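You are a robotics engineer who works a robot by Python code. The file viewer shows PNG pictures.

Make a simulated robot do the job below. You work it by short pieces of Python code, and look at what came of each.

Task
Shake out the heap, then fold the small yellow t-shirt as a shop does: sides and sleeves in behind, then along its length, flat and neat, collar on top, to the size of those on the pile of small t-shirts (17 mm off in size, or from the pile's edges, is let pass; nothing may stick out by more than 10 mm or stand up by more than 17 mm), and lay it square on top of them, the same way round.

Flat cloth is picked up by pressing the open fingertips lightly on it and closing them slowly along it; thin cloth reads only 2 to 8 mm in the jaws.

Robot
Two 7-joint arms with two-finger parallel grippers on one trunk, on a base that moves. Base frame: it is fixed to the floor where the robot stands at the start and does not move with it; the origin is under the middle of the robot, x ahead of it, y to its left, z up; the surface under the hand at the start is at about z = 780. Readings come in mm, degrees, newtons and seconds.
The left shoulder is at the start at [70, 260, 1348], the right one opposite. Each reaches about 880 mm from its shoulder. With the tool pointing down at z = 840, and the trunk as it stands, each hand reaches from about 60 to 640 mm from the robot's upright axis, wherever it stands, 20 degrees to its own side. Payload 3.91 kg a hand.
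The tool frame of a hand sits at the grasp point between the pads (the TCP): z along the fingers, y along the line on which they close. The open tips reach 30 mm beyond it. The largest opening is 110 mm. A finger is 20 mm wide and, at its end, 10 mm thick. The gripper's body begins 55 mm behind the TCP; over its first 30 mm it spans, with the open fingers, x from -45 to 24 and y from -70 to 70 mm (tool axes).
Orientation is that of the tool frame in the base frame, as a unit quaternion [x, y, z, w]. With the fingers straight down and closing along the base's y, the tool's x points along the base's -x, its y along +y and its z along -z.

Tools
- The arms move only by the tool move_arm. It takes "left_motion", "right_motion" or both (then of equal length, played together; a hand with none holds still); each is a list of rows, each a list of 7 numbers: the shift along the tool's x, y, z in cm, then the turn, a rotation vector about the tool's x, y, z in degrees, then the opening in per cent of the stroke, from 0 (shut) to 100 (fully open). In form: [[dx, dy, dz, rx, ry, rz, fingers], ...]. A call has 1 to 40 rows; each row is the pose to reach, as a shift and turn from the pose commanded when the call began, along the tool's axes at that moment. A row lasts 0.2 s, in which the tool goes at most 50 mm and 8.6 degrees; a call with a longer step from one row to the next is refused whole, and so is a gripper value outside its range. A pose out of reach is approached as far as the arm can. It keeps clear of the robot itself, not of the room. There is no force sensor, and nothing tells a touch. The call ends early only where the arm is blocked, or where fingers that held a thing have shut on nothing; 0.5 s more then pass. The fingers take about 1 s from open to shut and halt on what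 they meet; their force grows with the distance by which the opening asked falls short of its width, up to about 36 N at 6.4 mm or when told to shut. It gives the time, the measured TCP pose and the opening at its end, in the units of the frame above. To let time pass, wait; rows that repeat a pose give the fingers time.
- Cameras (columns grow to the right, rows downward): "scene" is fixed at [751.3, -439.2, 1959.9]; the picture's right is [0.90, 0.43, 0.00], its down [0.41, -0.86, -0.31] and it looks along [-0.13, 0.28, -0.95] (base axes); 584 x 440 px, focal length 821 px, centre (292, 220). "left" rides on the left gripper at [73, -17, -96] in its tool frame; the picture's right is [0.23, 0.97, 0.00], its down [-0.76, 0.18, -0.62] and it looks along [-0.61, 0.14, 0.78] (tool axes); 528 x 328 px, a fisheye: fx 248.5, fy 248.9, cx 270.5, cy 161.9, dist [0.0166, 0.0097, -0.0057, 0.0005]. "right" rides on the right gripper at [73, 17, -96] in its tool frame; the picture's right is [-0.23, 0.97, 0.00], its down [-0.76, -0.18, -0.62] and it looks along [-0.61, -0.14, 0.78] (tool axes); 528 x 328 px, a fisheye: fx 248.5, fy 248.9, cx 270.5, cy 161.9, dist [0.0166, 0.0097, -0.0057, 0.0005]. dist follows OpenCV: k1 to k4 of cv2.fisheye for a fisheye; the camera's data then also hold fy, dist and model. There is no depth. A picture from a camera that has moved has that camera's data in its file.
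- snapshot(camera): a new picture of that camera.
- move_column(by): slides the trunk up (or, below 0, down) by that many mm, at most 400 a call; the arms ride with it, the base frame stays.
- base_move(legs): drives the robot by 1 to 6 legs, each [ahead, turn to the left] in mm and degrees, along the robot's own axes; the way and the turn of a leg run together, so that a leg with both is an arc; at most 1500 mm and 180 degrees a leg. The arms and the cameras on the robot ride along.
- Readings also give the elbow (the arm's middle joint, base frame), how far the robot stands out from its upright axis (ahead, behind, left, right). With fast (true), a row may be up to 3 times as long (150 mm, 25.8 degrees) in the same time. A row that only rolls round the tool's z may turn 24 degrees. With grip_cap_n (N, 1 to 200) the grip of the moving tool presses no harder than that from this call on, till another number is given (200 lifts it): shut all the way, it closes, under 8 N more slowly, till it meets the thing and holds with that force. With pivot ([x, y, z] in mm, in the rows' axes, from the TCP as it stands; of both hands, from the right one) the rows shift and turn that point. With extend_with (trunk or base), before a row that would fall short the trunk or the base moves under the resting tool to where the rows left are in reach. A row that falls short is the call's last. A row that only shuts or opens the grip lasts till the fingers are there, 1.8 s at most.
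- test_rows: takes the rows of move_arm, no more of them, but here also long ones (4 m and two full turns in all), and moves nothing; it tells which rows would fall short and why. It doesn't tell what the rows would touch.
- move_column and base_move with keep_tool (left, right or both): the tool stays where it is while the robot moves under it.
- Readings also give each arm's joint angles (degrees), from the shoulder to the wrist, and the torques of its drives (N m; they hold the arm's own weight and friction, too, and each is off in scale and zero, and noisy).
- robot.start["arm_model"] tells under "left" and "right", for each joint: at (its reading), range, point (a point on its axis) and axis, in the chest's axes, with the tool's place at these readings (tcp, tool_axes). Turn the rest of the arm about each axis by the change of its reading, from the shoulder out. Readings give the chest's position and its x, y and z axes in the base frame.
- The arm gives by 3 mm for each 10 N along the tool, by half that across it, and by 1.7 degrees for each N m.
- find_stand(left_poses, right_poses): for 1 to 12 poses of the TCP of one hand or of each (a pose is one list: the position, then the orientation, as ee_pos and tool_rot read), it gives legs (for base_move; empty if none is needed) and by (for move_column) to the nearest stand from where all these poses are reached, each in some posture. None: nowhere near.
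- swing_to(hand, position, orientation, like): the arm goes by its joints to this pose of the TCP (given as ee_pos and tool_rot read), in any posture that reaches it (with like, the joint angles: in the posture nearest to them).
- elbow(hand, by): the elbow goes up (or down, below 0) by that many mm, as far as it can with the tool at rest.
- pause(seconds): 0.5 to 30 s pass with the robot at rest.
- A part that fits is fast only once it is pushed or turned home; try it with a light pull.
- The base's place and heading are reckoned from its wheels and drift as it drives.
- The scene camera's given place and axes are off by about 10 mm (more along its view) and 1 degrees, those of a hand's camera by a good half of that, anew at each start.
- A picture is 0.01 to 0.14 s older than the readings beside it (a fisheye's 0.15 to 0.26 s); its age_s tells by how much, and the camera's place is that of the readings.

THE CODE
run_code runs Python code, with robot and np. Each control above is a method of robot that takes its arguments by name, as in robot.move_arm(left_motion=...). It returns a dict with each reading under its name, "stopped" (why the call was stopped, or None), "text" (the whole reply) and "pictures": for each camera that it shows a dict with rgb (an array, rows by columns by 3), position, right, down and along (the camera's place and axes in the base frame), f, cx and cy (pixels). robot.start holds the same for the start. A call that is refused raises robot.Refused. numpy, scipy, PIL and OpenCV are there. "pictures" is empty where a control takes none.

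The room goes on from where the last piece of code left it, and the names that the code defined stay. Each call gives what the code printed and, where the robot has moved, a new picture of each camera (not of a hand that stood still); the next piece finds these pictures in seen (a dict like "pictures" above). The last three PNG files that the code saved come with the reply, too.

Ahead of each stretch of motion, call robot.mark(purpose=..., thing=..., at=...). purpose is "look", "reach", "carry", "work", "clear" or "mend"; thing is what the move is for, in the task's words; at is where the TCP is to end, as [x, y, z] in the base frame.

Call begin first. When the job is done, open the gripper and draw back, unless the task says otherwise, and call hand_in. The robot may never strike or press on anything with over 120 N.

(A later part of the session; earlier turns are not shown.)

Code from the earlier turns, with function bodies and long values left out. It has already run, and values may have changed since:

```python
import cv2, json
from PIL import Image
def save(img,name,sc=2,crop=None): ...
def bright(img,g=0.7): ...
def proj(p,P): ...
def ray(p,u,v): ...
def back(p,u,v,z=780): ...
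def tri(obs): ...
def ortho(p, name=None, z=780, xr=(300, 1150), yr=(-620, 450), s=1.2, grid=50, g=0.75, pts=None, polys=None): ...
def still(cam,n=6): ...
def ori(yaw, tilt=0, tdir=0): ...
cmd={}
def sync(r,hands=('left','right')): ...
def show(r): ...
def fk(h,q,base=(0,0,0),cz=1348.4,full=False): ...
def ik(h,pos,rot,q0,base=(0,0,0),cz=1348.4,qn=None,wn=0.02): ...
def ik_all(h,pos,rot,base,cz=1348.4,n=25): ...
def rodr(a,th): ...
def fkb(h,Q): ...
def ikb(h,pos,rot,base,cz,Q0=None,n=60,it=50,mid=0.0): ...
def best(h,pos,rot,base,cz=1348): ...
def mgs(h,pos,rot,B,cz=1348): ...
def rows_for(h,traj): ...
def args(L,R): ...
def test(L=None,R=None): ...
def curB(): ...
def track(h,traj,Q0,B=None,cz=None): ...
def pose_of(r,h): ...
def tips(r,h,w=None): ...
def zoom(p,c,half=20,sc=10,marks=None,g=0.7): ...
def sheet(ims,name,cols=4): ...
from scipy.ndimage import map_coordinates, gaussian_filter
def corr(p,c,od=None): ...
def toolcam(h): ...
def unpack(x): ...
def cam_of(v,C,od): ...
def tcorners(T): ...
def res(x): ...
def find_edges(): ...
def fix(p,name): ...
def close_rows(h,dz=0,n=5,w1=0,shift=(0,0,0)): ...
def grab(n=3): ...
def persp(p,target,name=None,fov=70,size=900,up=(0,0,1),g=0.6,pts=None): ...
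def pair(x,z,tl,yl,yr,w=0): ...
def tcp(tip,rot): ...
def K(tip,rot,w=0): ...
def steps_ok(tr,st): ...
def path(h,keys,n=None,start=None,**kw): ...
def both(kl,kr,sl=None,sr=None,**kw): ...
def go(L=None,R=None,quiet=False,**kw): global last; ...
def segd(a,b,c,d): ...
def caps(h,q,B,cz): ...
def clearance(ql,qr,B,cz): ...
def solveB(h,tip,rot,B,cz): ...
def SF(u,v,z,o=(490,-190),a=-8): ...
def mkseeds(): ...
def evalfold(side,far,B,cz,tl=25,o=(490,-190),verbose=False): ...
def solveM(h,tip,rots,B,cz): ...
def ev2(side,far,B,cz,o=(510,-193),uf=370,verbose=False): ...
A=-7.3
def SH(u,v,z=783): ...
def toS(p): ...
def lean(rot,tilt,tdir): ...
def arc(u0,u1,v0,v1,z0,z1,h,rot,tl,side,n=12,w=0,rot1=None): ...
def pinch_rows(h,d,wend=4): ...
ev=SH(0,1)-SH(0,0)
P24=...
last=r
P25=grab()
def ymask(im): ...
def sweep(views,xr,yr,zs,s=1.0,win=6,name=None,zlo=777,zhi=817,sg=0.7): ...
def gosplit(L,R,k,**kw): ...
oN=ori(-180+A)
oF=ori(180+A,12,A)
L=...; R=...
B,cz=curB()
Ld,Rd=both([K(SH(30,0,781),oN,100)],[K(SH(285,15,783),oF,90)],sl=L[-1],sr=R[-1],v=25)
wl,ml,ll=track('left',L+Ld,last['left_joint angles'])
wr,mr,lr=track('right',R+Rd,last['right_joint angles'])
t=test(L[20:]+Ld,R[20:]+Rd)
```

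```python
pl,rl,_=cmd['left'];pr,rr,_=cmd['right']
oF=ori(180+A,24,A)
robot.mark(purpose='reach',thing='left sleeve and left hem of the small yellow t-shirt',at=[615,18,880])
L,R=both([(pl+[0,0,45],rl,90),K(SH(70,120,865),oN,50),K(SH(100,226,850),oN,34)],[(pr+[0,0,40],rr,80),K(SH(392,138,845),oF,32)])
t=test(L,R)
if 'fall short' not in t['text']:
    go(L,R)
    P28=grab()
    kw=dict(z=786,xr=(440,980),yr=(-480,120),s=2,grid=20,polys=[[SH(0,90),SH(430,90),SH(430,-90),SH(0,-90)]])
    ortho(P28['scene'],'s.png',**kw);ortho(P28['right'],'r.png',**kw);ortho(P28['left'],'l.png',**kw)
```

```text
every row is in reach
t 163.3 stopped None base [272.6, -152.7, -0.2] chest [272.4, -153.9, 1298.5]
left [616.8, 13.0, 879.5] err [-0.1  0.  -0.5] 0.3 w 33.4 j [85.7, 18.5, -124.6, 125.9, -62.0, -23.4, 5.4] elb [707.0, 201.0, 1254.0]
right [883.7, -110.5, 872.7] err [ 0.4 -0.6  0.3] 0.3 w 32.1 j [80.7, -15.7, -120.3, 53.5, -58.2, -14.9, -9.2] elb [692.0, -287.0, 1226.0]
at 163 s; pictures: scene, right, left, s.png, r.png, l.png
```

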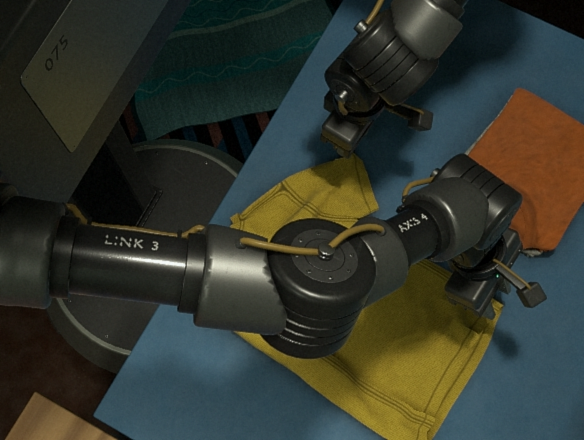

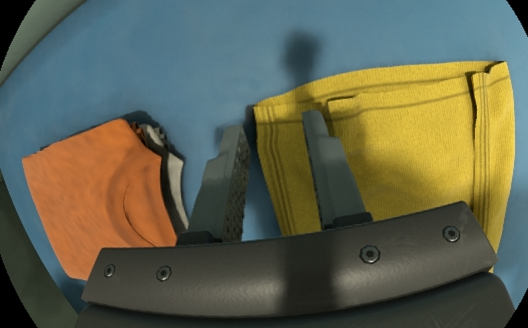

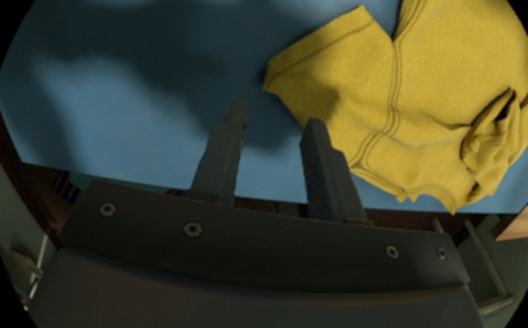

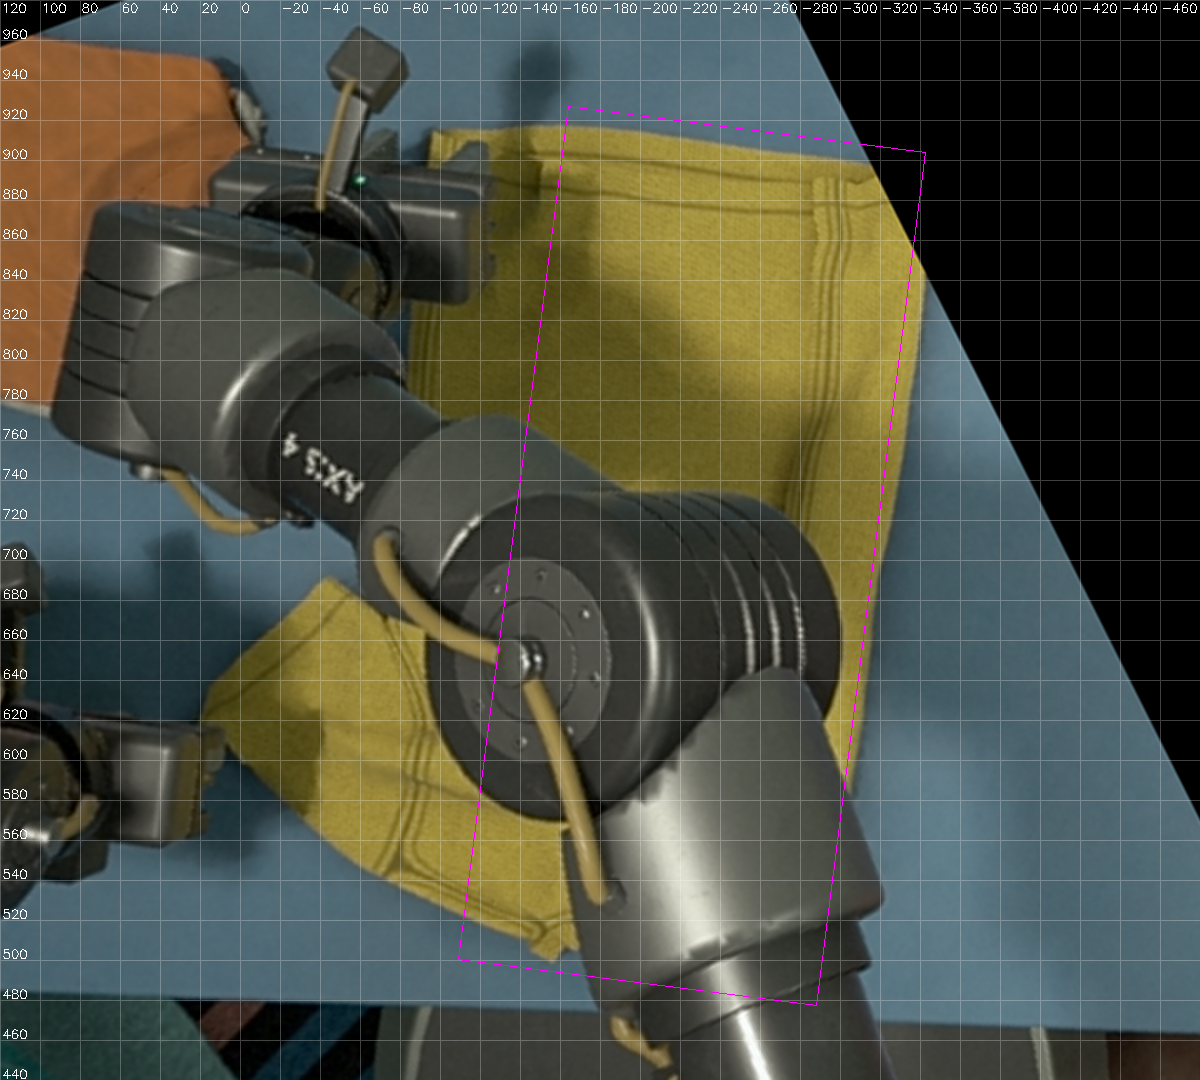

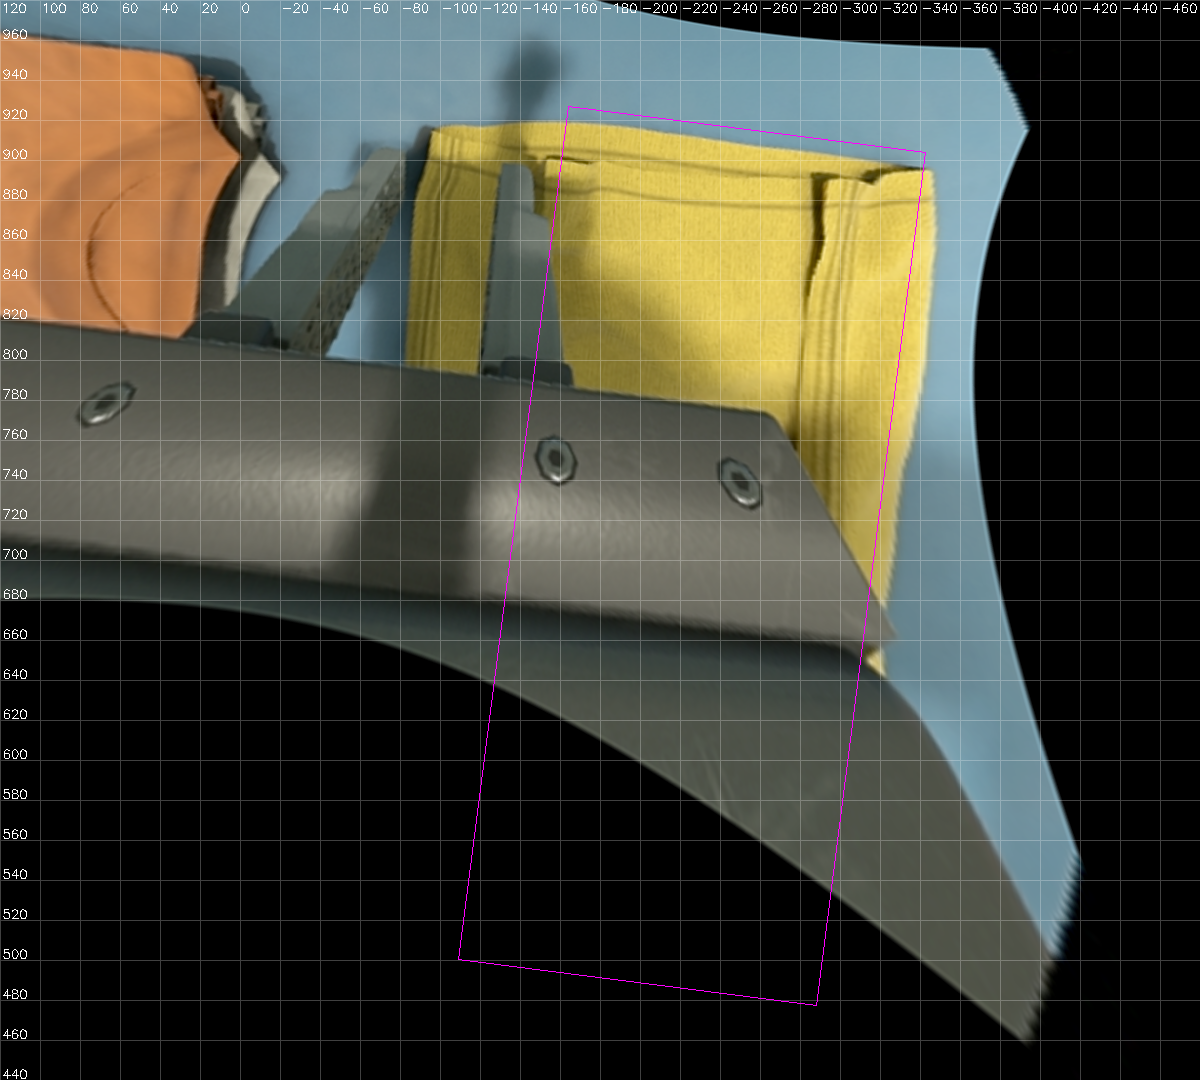

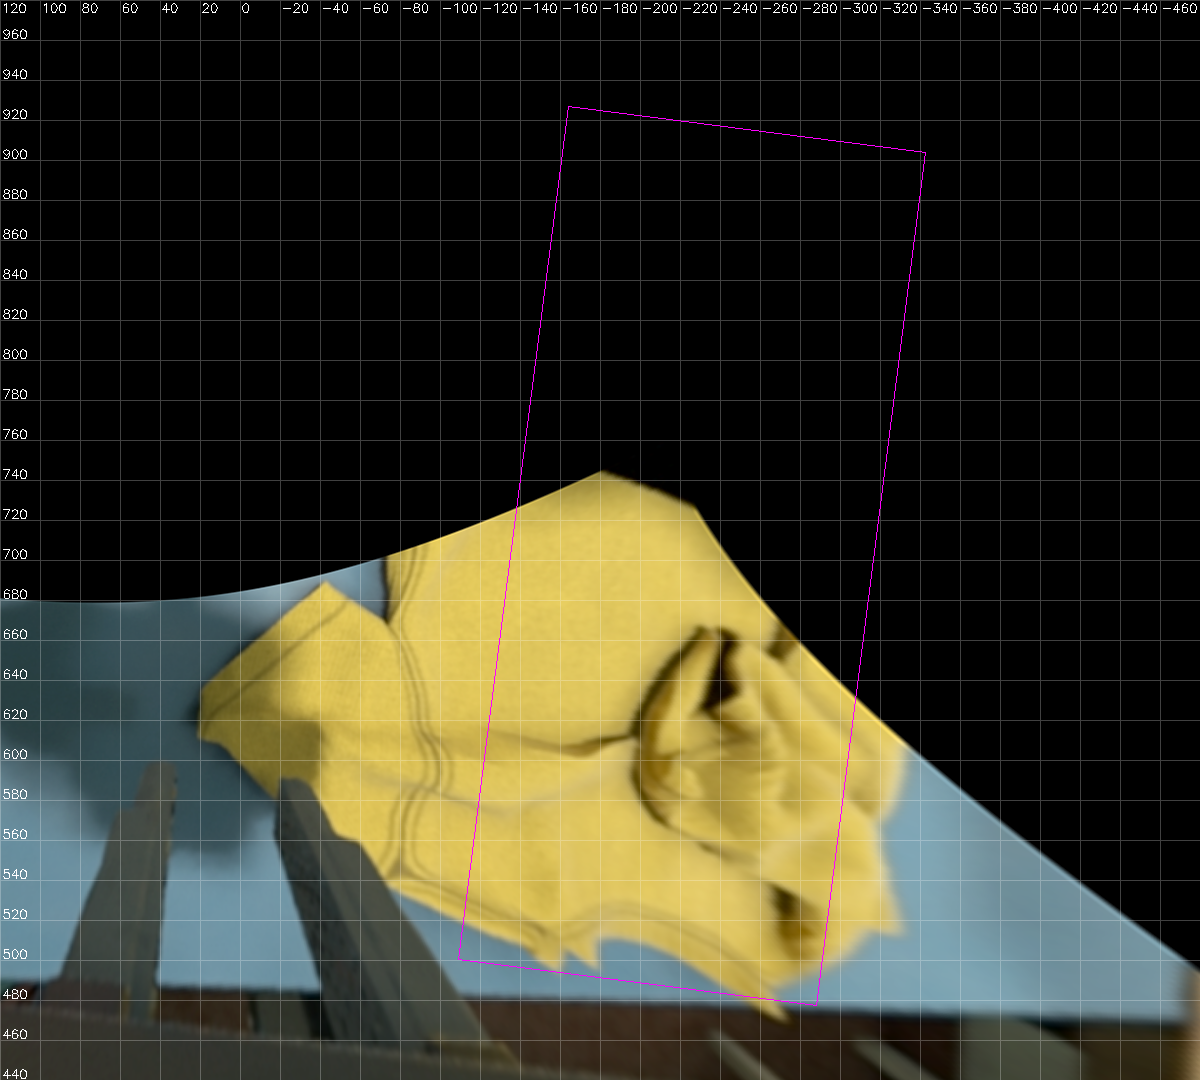

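```python
L,R=both([K(SH(102,227,815),oN,34),K(SH(102,227,780),oN,34)],[K(SH(386,153.5,815),oF,32),K(SH(386,153.5,784),oF,32)],v=25)
Lf=arc(102,102,212,-38,780,812,100,oN,-6,1,15); Rf=arc(386,386,139.5,26,784,798,42,oF,20,1,15)
t=test(L+Lf,R+Rf)
B,cz=curB()
wl,ml,ll=track('left',L+Lf,last['left_joint angles']);wr,mr,lr=track('right',R+Rf,last['right_joint angles'])
print(wl,ml,wr,mr,[round(clearance(a[0][0],b[0][0],B,cz)) for a,b in zip(ll,lr)]); print(np.round(ll[-1][0]),np.round(lr[-1][0]),steps_ok(Lf[1:],Lf[0]))
if 'fall short' not in t['text']:
    go(L,R)
    go(pinch_rows('left',-ev),pinch_rows('right',-ev))
```

```text
every row is in reach
[1.50054839e-10] [6.45924161] [0.00279432] [1.] [62, 52, 49, 48, 49, 55, 60, 65, 61, 56, 51, 46, 41, 39, 37, 37, 38, 40, 42, 44]
[[  77.  -17. -119.   96.  -60.  -16.   14.]] [[  76.   15. -121.   83.  -27.  -27.  -18.]] True
t 164.7 stopped None base [272.7, -152.7, -0.2] chest [271.0, -154.4, 1299.0]
left [618.9, 13.0, 812.3] err [-0.1 -0.7  2.3] 0.1 w 33.3 j [76.3, 19.3, -125.6, 115.1, -57.5, -27.9, -5.5] elb [694.0, 206.0, 1195.0]
right [879.5, -94.2, 813.8] err [ 0.2 -0.5  2.4] 0.1 w 32.1 j [69.9, -20.9, -118.6, 35.3, -53.9, -17.1, -21.3] elb [660.0, -255.0, 1167.0]
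Traceback (most recent call last):
  File "code65", line 10, in <module>
    go(pinch_rows('left',-ev),pinch_rows('right',-ev))
    ~~^^^^^^^^^^^^^^^^^^^^^^^^^^^^^^^^^^^^^^^^^^^^^^^^
  File "code31", line 18, in go
    r=robot.move_arm(**args(L,R),**kw); last=r
Refused: give rows for one hand, or as many for the one as for the other
at 165 s; pictures: scene, right, left
```

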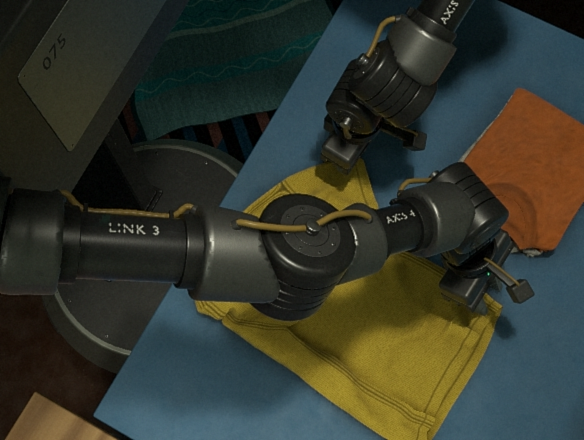

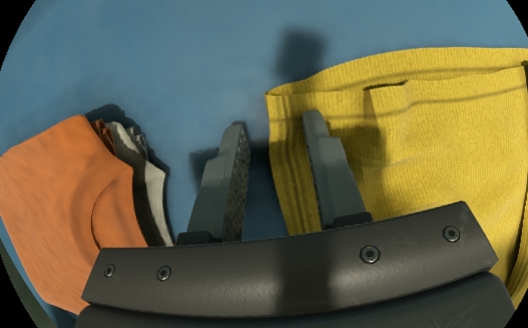

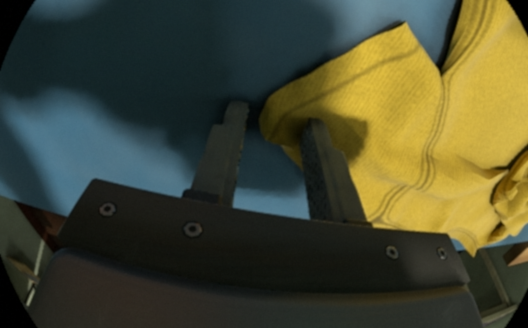

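```python
def pad(a,b):
    n=max(len(a),len(b)); return a+[a[-1]]*(n-len(a)),b+[b[-1]]*(n-len(b))
r=go(*pad(pinch_rows('left',-ev),pinch_rows('right',-ev)))
if min(r['left_width'],r['right_width'])>1.2:
    robot.mark(purpose='work',thing='fold the left side and sleeve of the small yellow t-shirt in',at=Lf[-1][0].tolist())
    go(Lf[:8],Rf[:8])
```

```text
t 166.2 stopped None base [272.6, -152.7, -0.2] chest [271.2, -154.3, 1298.6]
left [616.8, -0.7, 812.3] err [-0.3  0.5  2.3] 0.5 w 4.0 j [76.1, 16.7, -125.1, 114.8, -59.0, -28.0, -2.8] elb [697.0, 189.0, 1192.0]
right [877.1, -107.4, 813.9] err [-0.4  0.2  2.5] 0.5 w 2.2 j [71.1, -17.4, -117.9, 42.3, -54.0, -19.9, -19.0] elb [671.0, -276.0, 1170.0]
t 169.1 stopped None base [272.6, -152.7, -0.2] chest [272.4, -154.0, 1298.9]
left [600.2, -139.6, 926.1] err [ 0.8  0.  -0.3] 0.4 w 4.0 j [88.0, -2.7, -113.2, 119.7, -67.8, -14.1, 22.6] elb [718.0, 59.0, 1274.0]
right [868.7, -177.1, 860.5] err [ 0.  -0.7  0.4] 0.1 w 2.2 j [78.0, 4.7, -112.6, 77.0, -48.7, -28.3, -12.0] elb [710.0, -418.0, 1208.0]
at 169 s; pictures: scene, right, left
```

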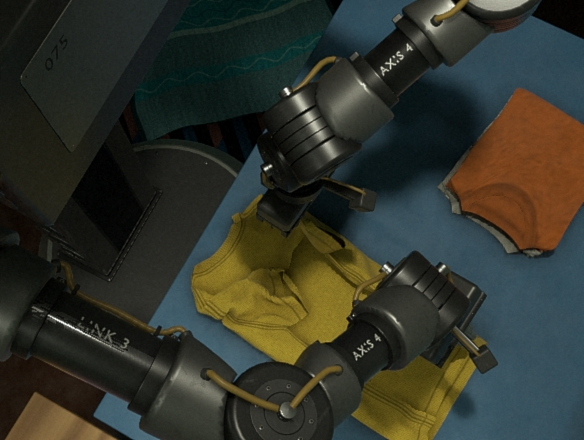

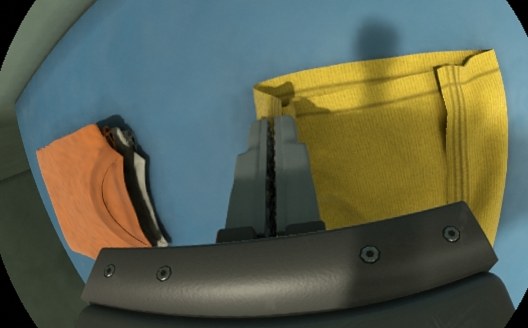

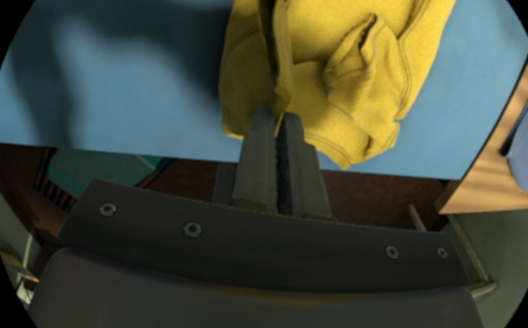

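```python
go(Lf[8:],Rf[8:])
P29=grab()
kw=dict(z=788,xr=(440,980),yr=(-420,-20),s=2.2,grid=20,polys=[[SH(0,85),SH(425,85),SH(425,-95),SH(0,-95)]])
ortho(P29['scene'],'s.png',**kw);ortho(P29['right'],'r.png',**kw);ortho(P29['left'],'l.png',**kw);
```

```text
t 171.3 stopped None base [272.6, -152.7, -0.2] chest [272.5, -154.8, 1298.9]
left [586.3, -246.0, 840.8] err [ 0.6  0.  -1. ] 0.4 w 4.0 j [75.3, -15.8, -117.0, 95.1, -62.7, -17.4, 12.1] elb [684.0, -25.0, 1195.0]
right [862.1, -230.4, 823.4] err [ 0.2 -0.9 -0.4] 0.3 w 2.2 j [73.0, 16.9, -114.9, 82.9, -29.8, -28.6, -22.7] elb [692.0, -499.0, 1178.0]
at 171 s; pictures: scene, right, left, s.png, r.png, l.png
```

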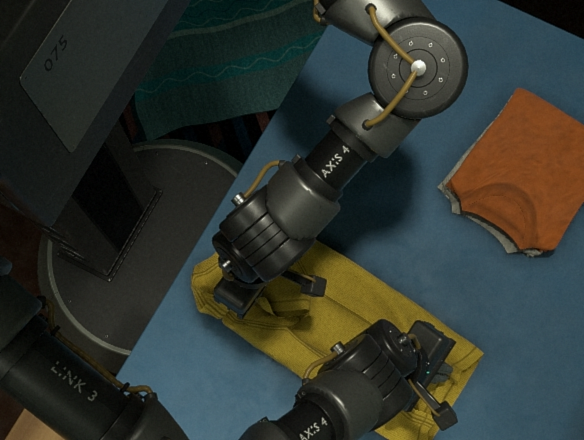

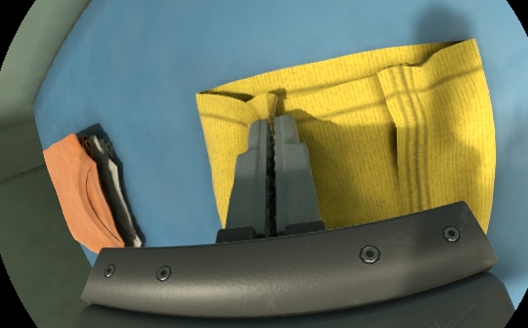

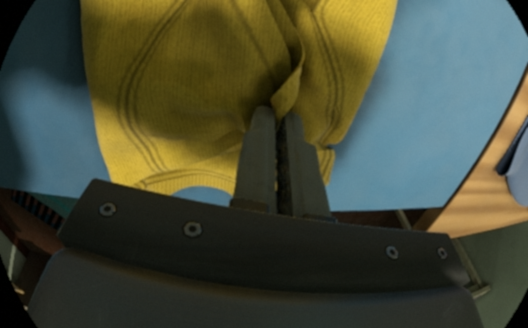

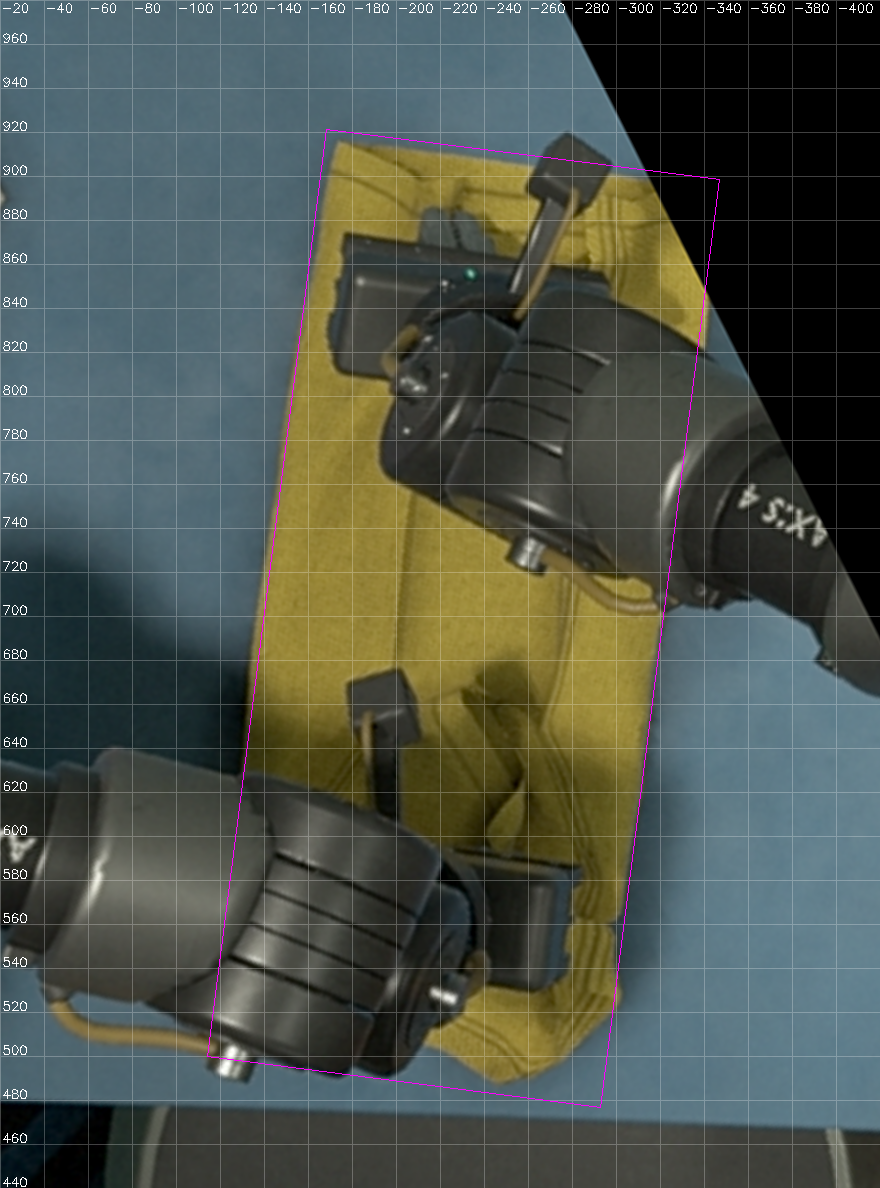

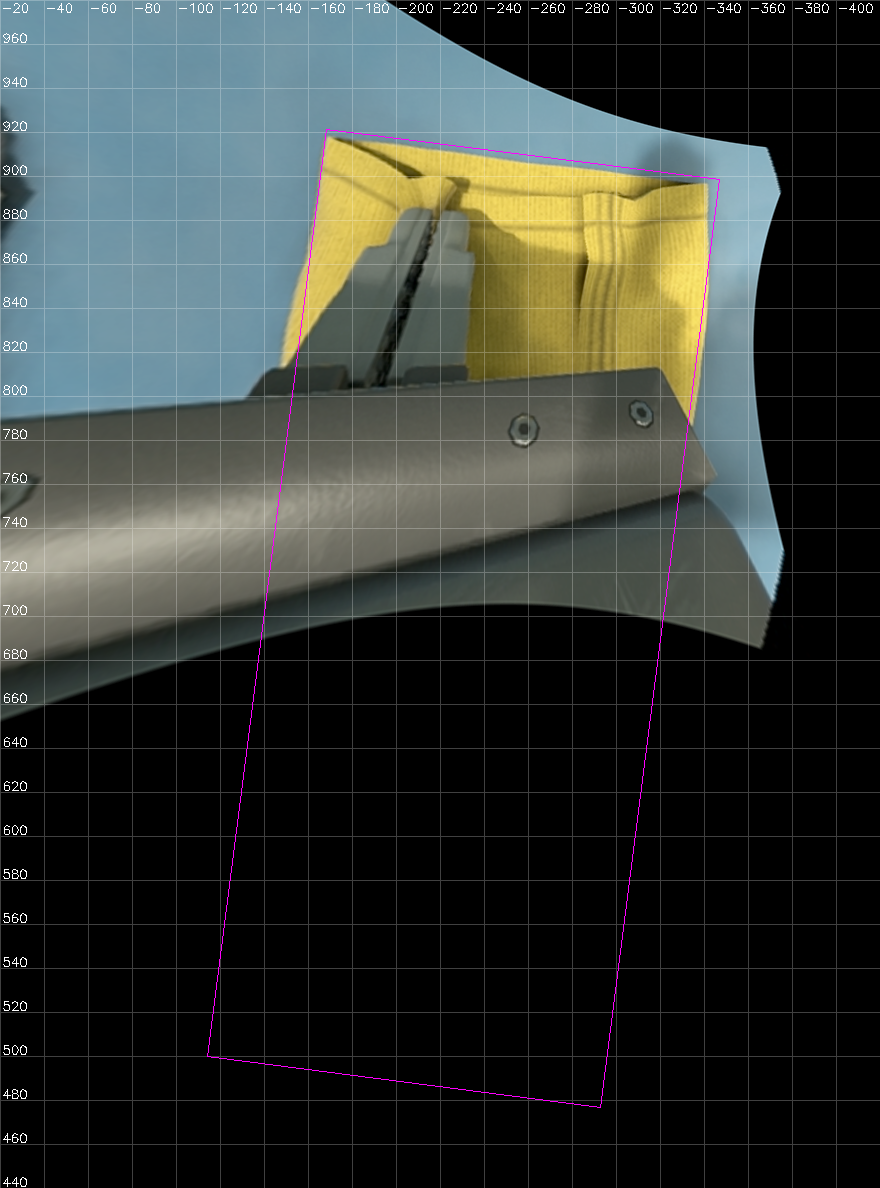

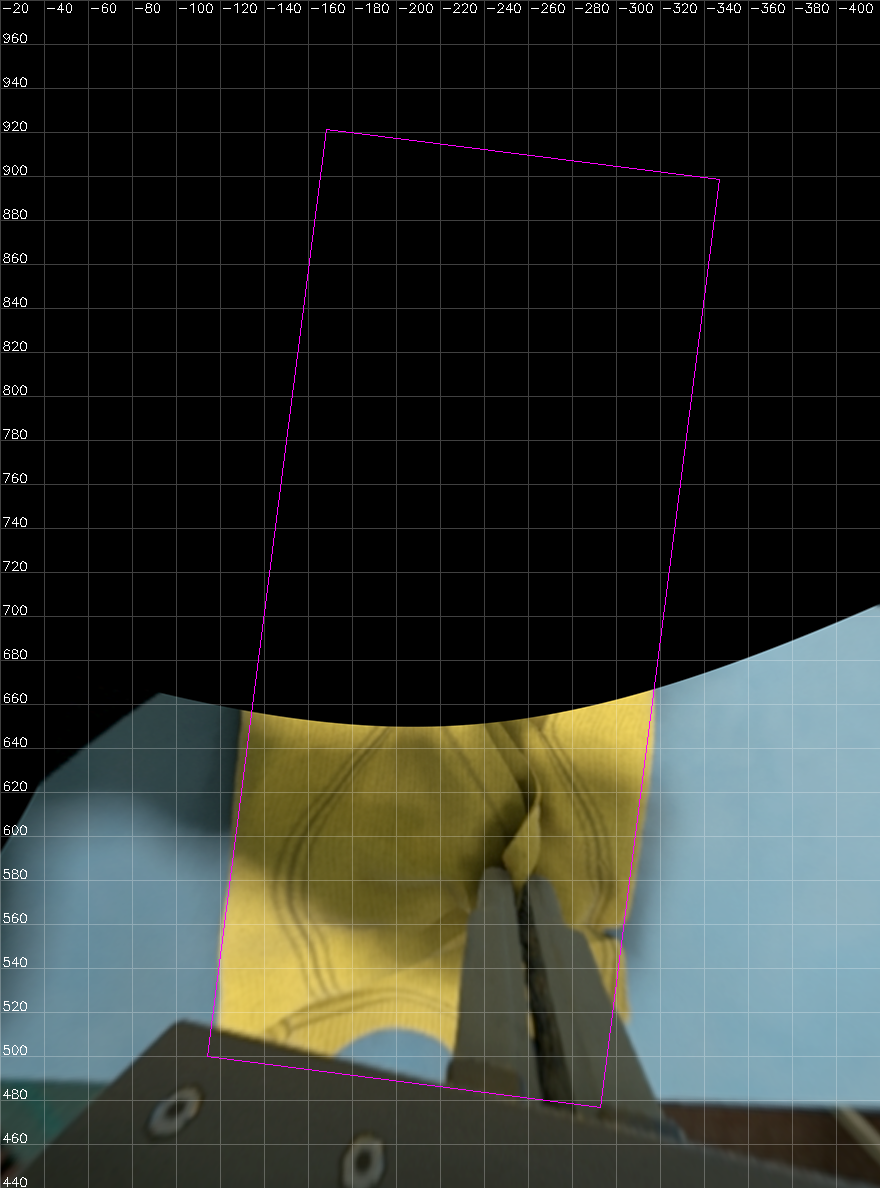

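```python
oNe=cmd['left'][1]; oFe=cmd['right'][1]
L,R=both([K(SH(102,-38,798),oNe)],[K(SH(386,26,792),oFe)],v=10)
go(L,R,quiet=True)
pl,rl,_=cmd['left'];pr,rr,_=cmd['right']
go([(pl+[0,0,4],rl,22)],[(pr+[0,0,3],rr,20)],quiet=True)
robot.mark(purpose='clear',thing='left flap of the small yellow t-shirt',at=[570,-130,915])
L,R=both([K(SH(102,-50,810),oNe,24),K(SH(100,-25,855),oN,30),K(SH(80,70,885),oN,32)],[K(SH(386,8,800),oFe,22),K(SH(375,-15,845),lean(oF,12,A+90),30),K(SH(330,-110,880),ori(180+A,14,A),32)],v=30)
t=test(L,R)
if 'fall short' not in t['text']:
    go(L,R)
    P30=grab()
    ortho(P30['scene'],'s.png',**kw);ortho(P30['right'],'r.png',**kw);ortho(P30['left'],'l.png',**kw);
```

```text
every row is in reach
t 175.3 stopped None base [272.6, -152.7, -0.2] chest [272.4, -155.1, 1298.1]
left [577.9, -139.9, 914.6] err [ 0.7 -0.7 -0.4] 0.2 w 31.9 j [86.3, -6.7, -114.4, 120.4, -70.9, -15.0, 28.2] elb [713.0, 33.0, 1261.0]
right [795.0, -350.7, 908.5] err [-0.1 -2.1 -0.6] 0.5 w 31.3 j [88.5, 25.0, -116.4, 103.9, -62.1, -21.7, -5.6] elb [696.0, -550.0, 1275.0]
at 175 s; pictures: scene, right, left, s.png, r.png, l.png
```

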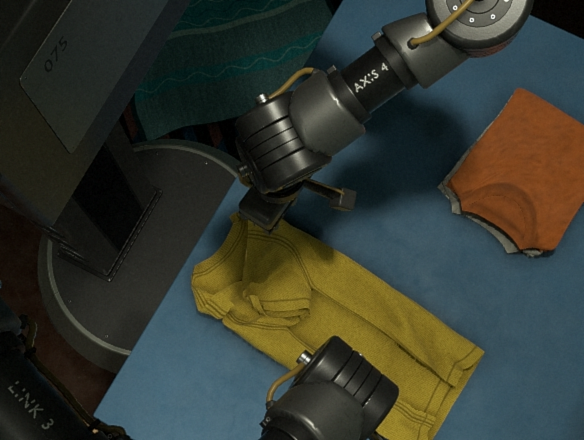

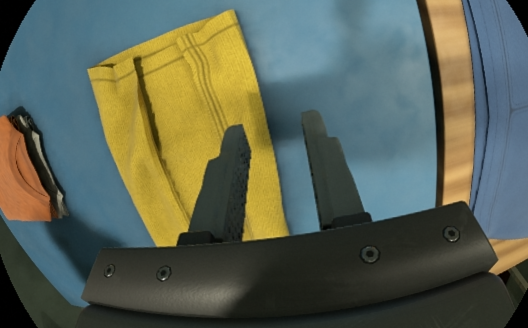

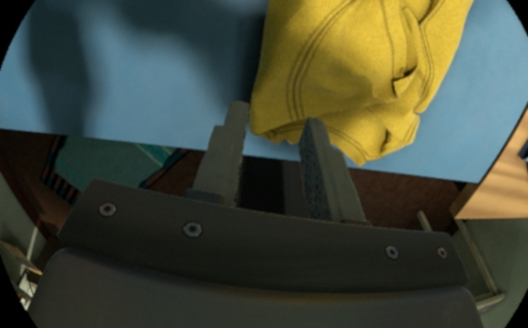

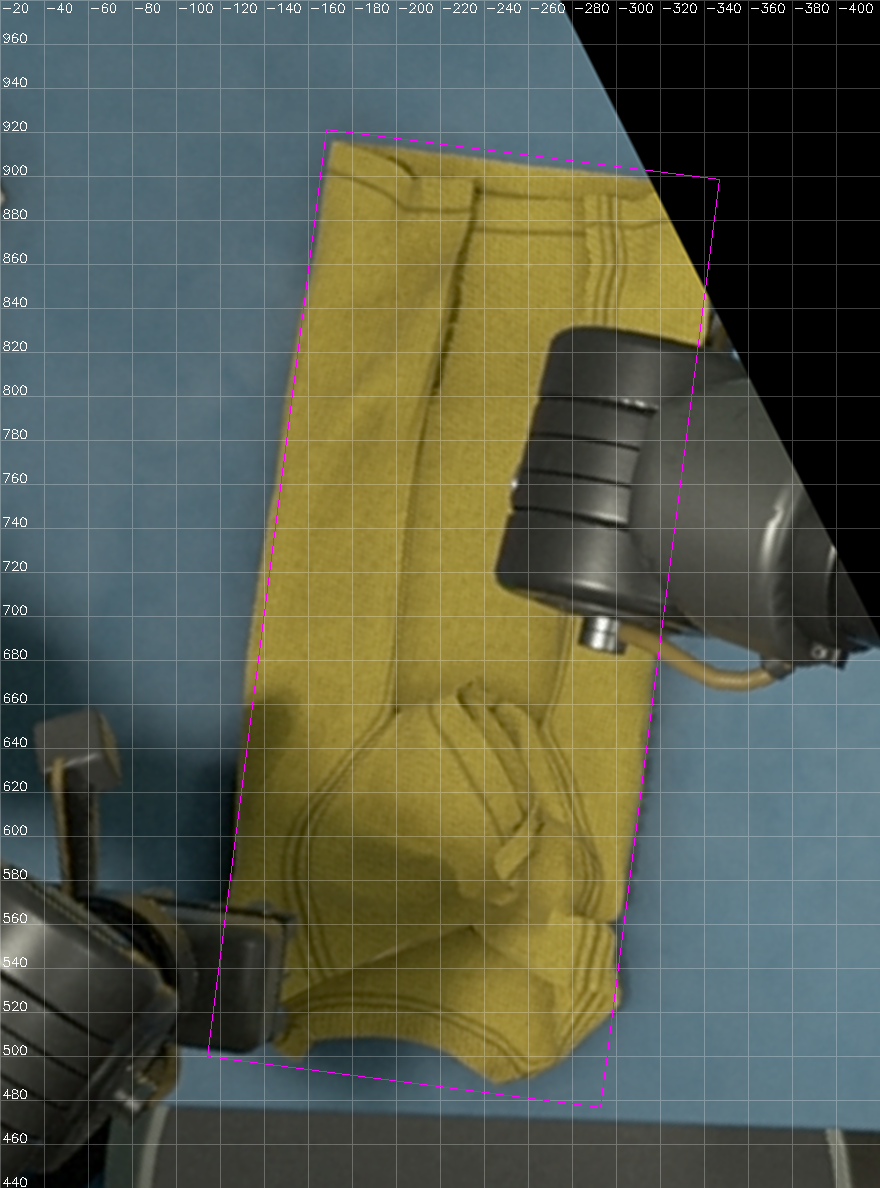

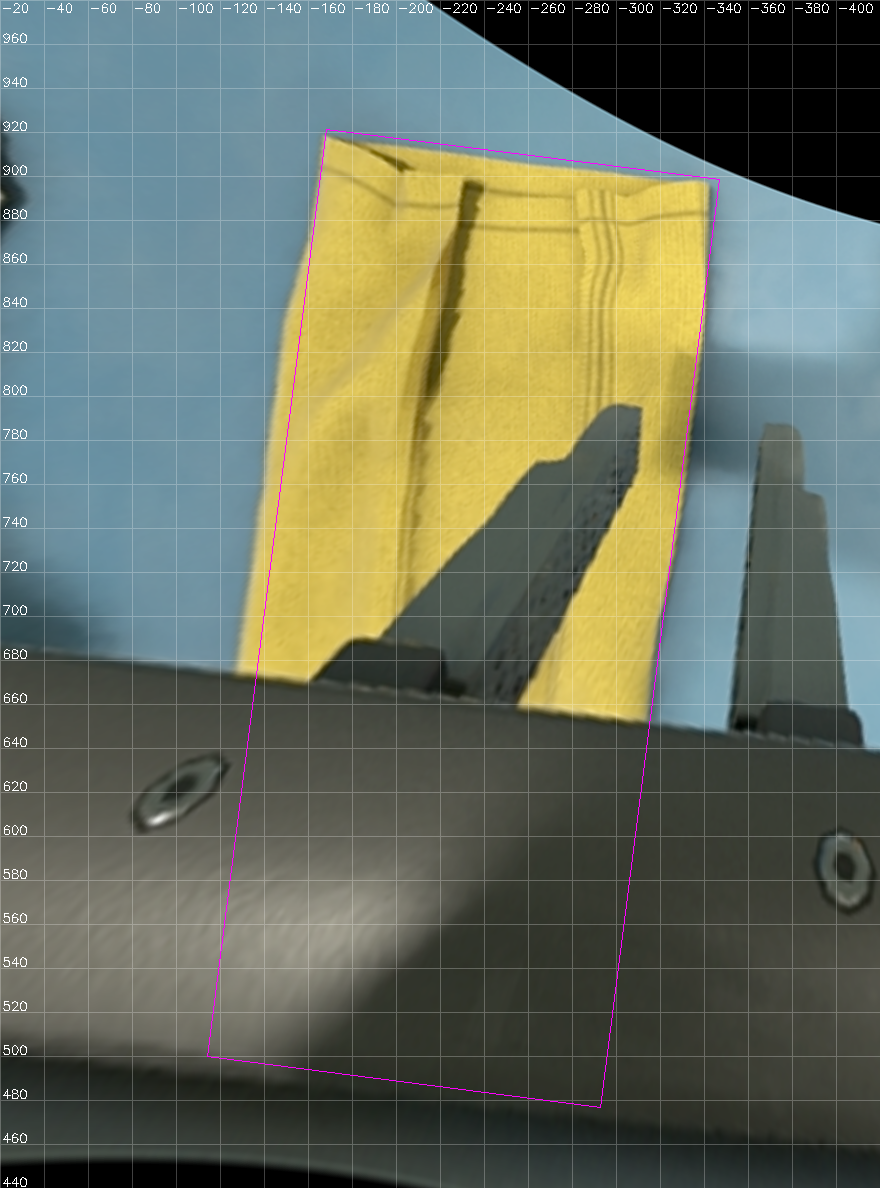

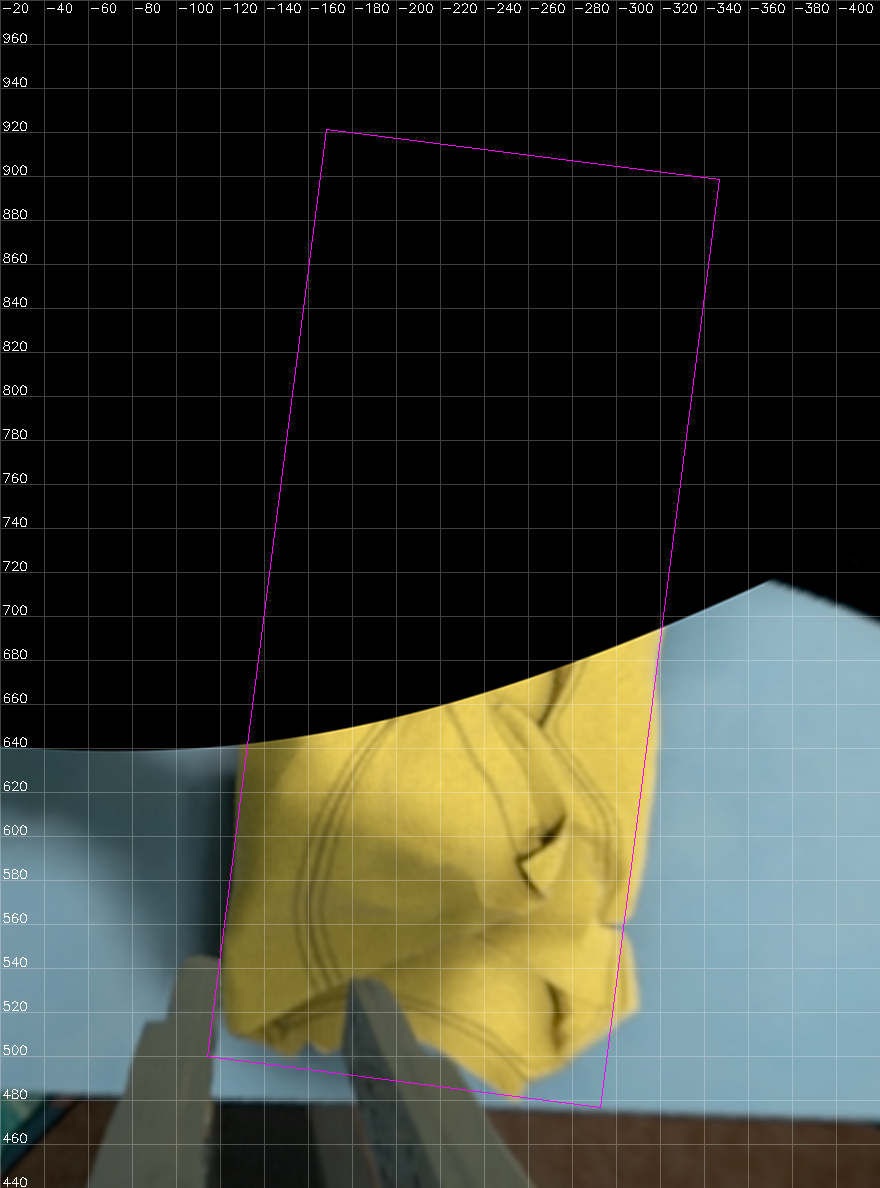

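```python
P30=grab(8)
Z,cf=sweep([P30['left'],P30['scene']],(480,720),(-340,-100),np.arange(776,830,1.0),name='h1.png',zhi=822,sg=1.0)
Z,cf=sweep([P30['right'],P30['scene']],(660,930),(-360,-110),np.arange(776,830,1.0),name='h2.png',zhi=822,sg=1.0)
save(bright(P30['left']['rgb'],0.6),'l.png',4.5,(230,0,490,180))
```

```text
at 175 s; pictures: h1.png, h2.png, l.png
```

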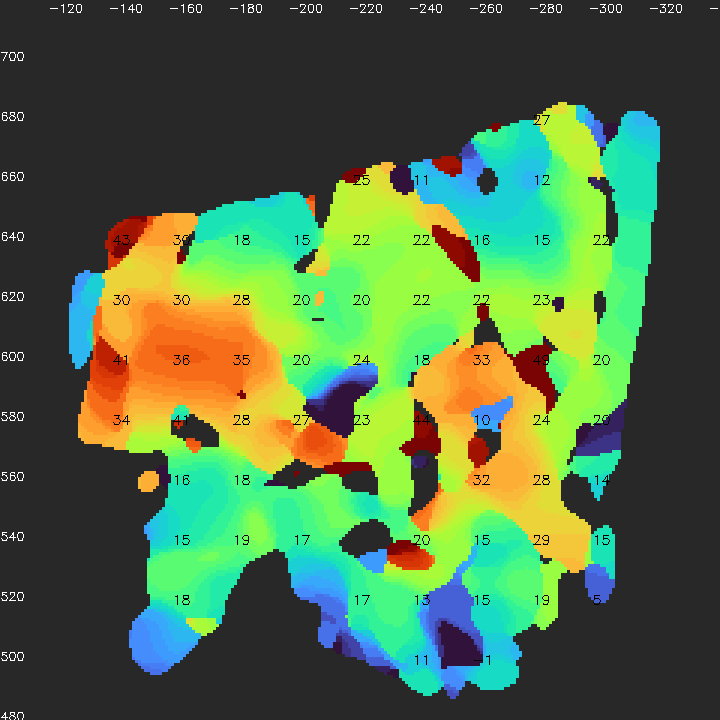

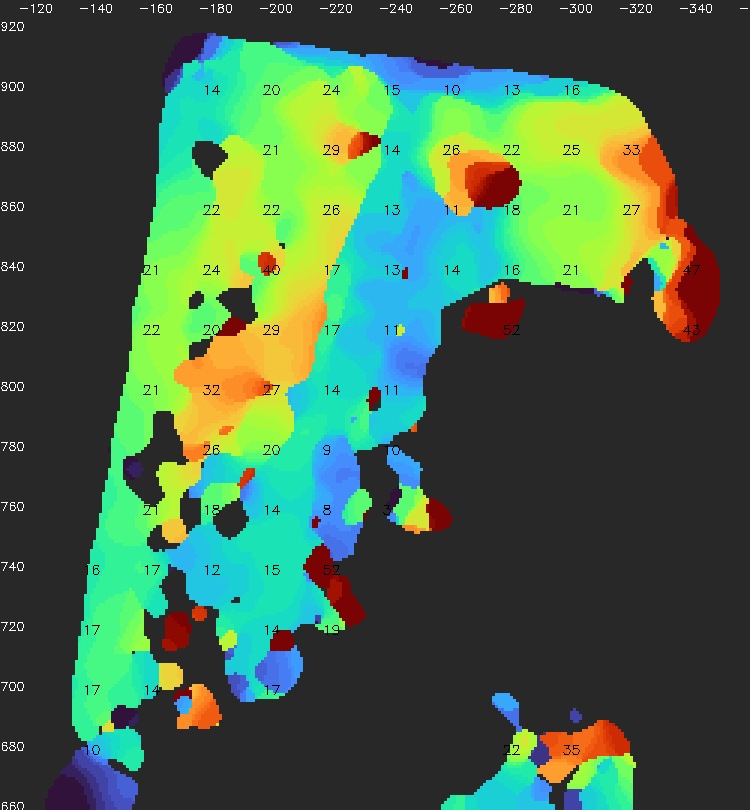

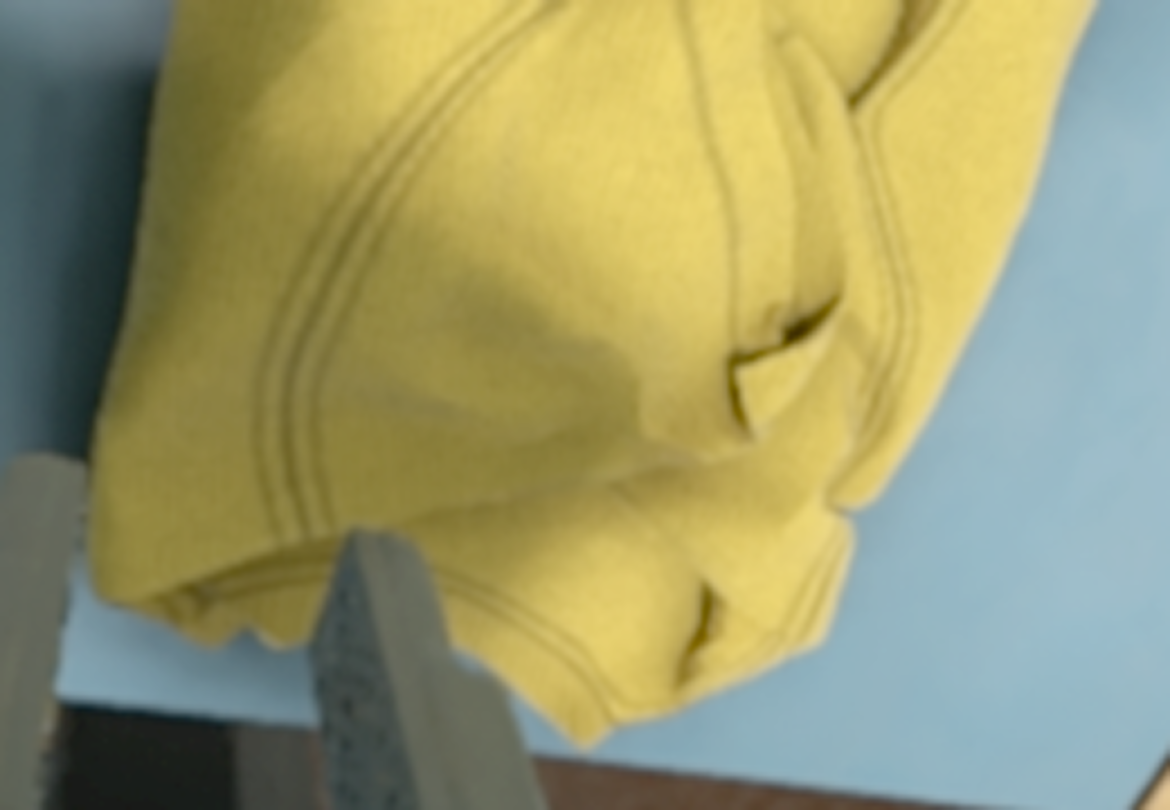

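```python
home=cmd['left']
robot.mark(purpose='work',thing='pat the folded sleeves of the small yellow t-shirt flat',at=tcp(SH(108,52,784),oN).tolist())
L=path('left',[K(SH(106,54,830),oN,30),K(SH(108,52,784),oN,30)],v=30)
L+=[L[-1]]
r=go(L)
go(path('left',[K(SH(106,54,830),oN,30),home],v=35),quiet=True)
P31=grab(8)
Z,cf=sweep([P31['left'],P31['scene']],(480,720),(-340,-100),np.arange(776,830,1.0),name='h1.png',zhi=822,sg=1.0)
save(bright(P31['left']['rgb'],0.6),'l.png',4.5,(230,0,490,180))
```

```text
t 176.9 stopped None base [272.6, -152.7, -0.2] chest [271.8, -154.6, 1298.3]
left [603.5, -160.7, 815.4] err [ 0.8 -0.1  1.4] 0.4 w 28.9 j [74.8, -7.5, -121.2, 100.4, -63.5, -20.1, 10.0] elb [697.0, 30.0, 1185.0]
right [794.7, -350.1, 908.6] err [-0.4 -1.5 -0.5] 0.5 w 31.3 j [88.4, 24.9, -116.4, 103.9, -62.1, -21.8, -5.6] elb [696.0, -550.0, 1275.0]
at 178 s; pictures: scene, h1.png, l.png
```

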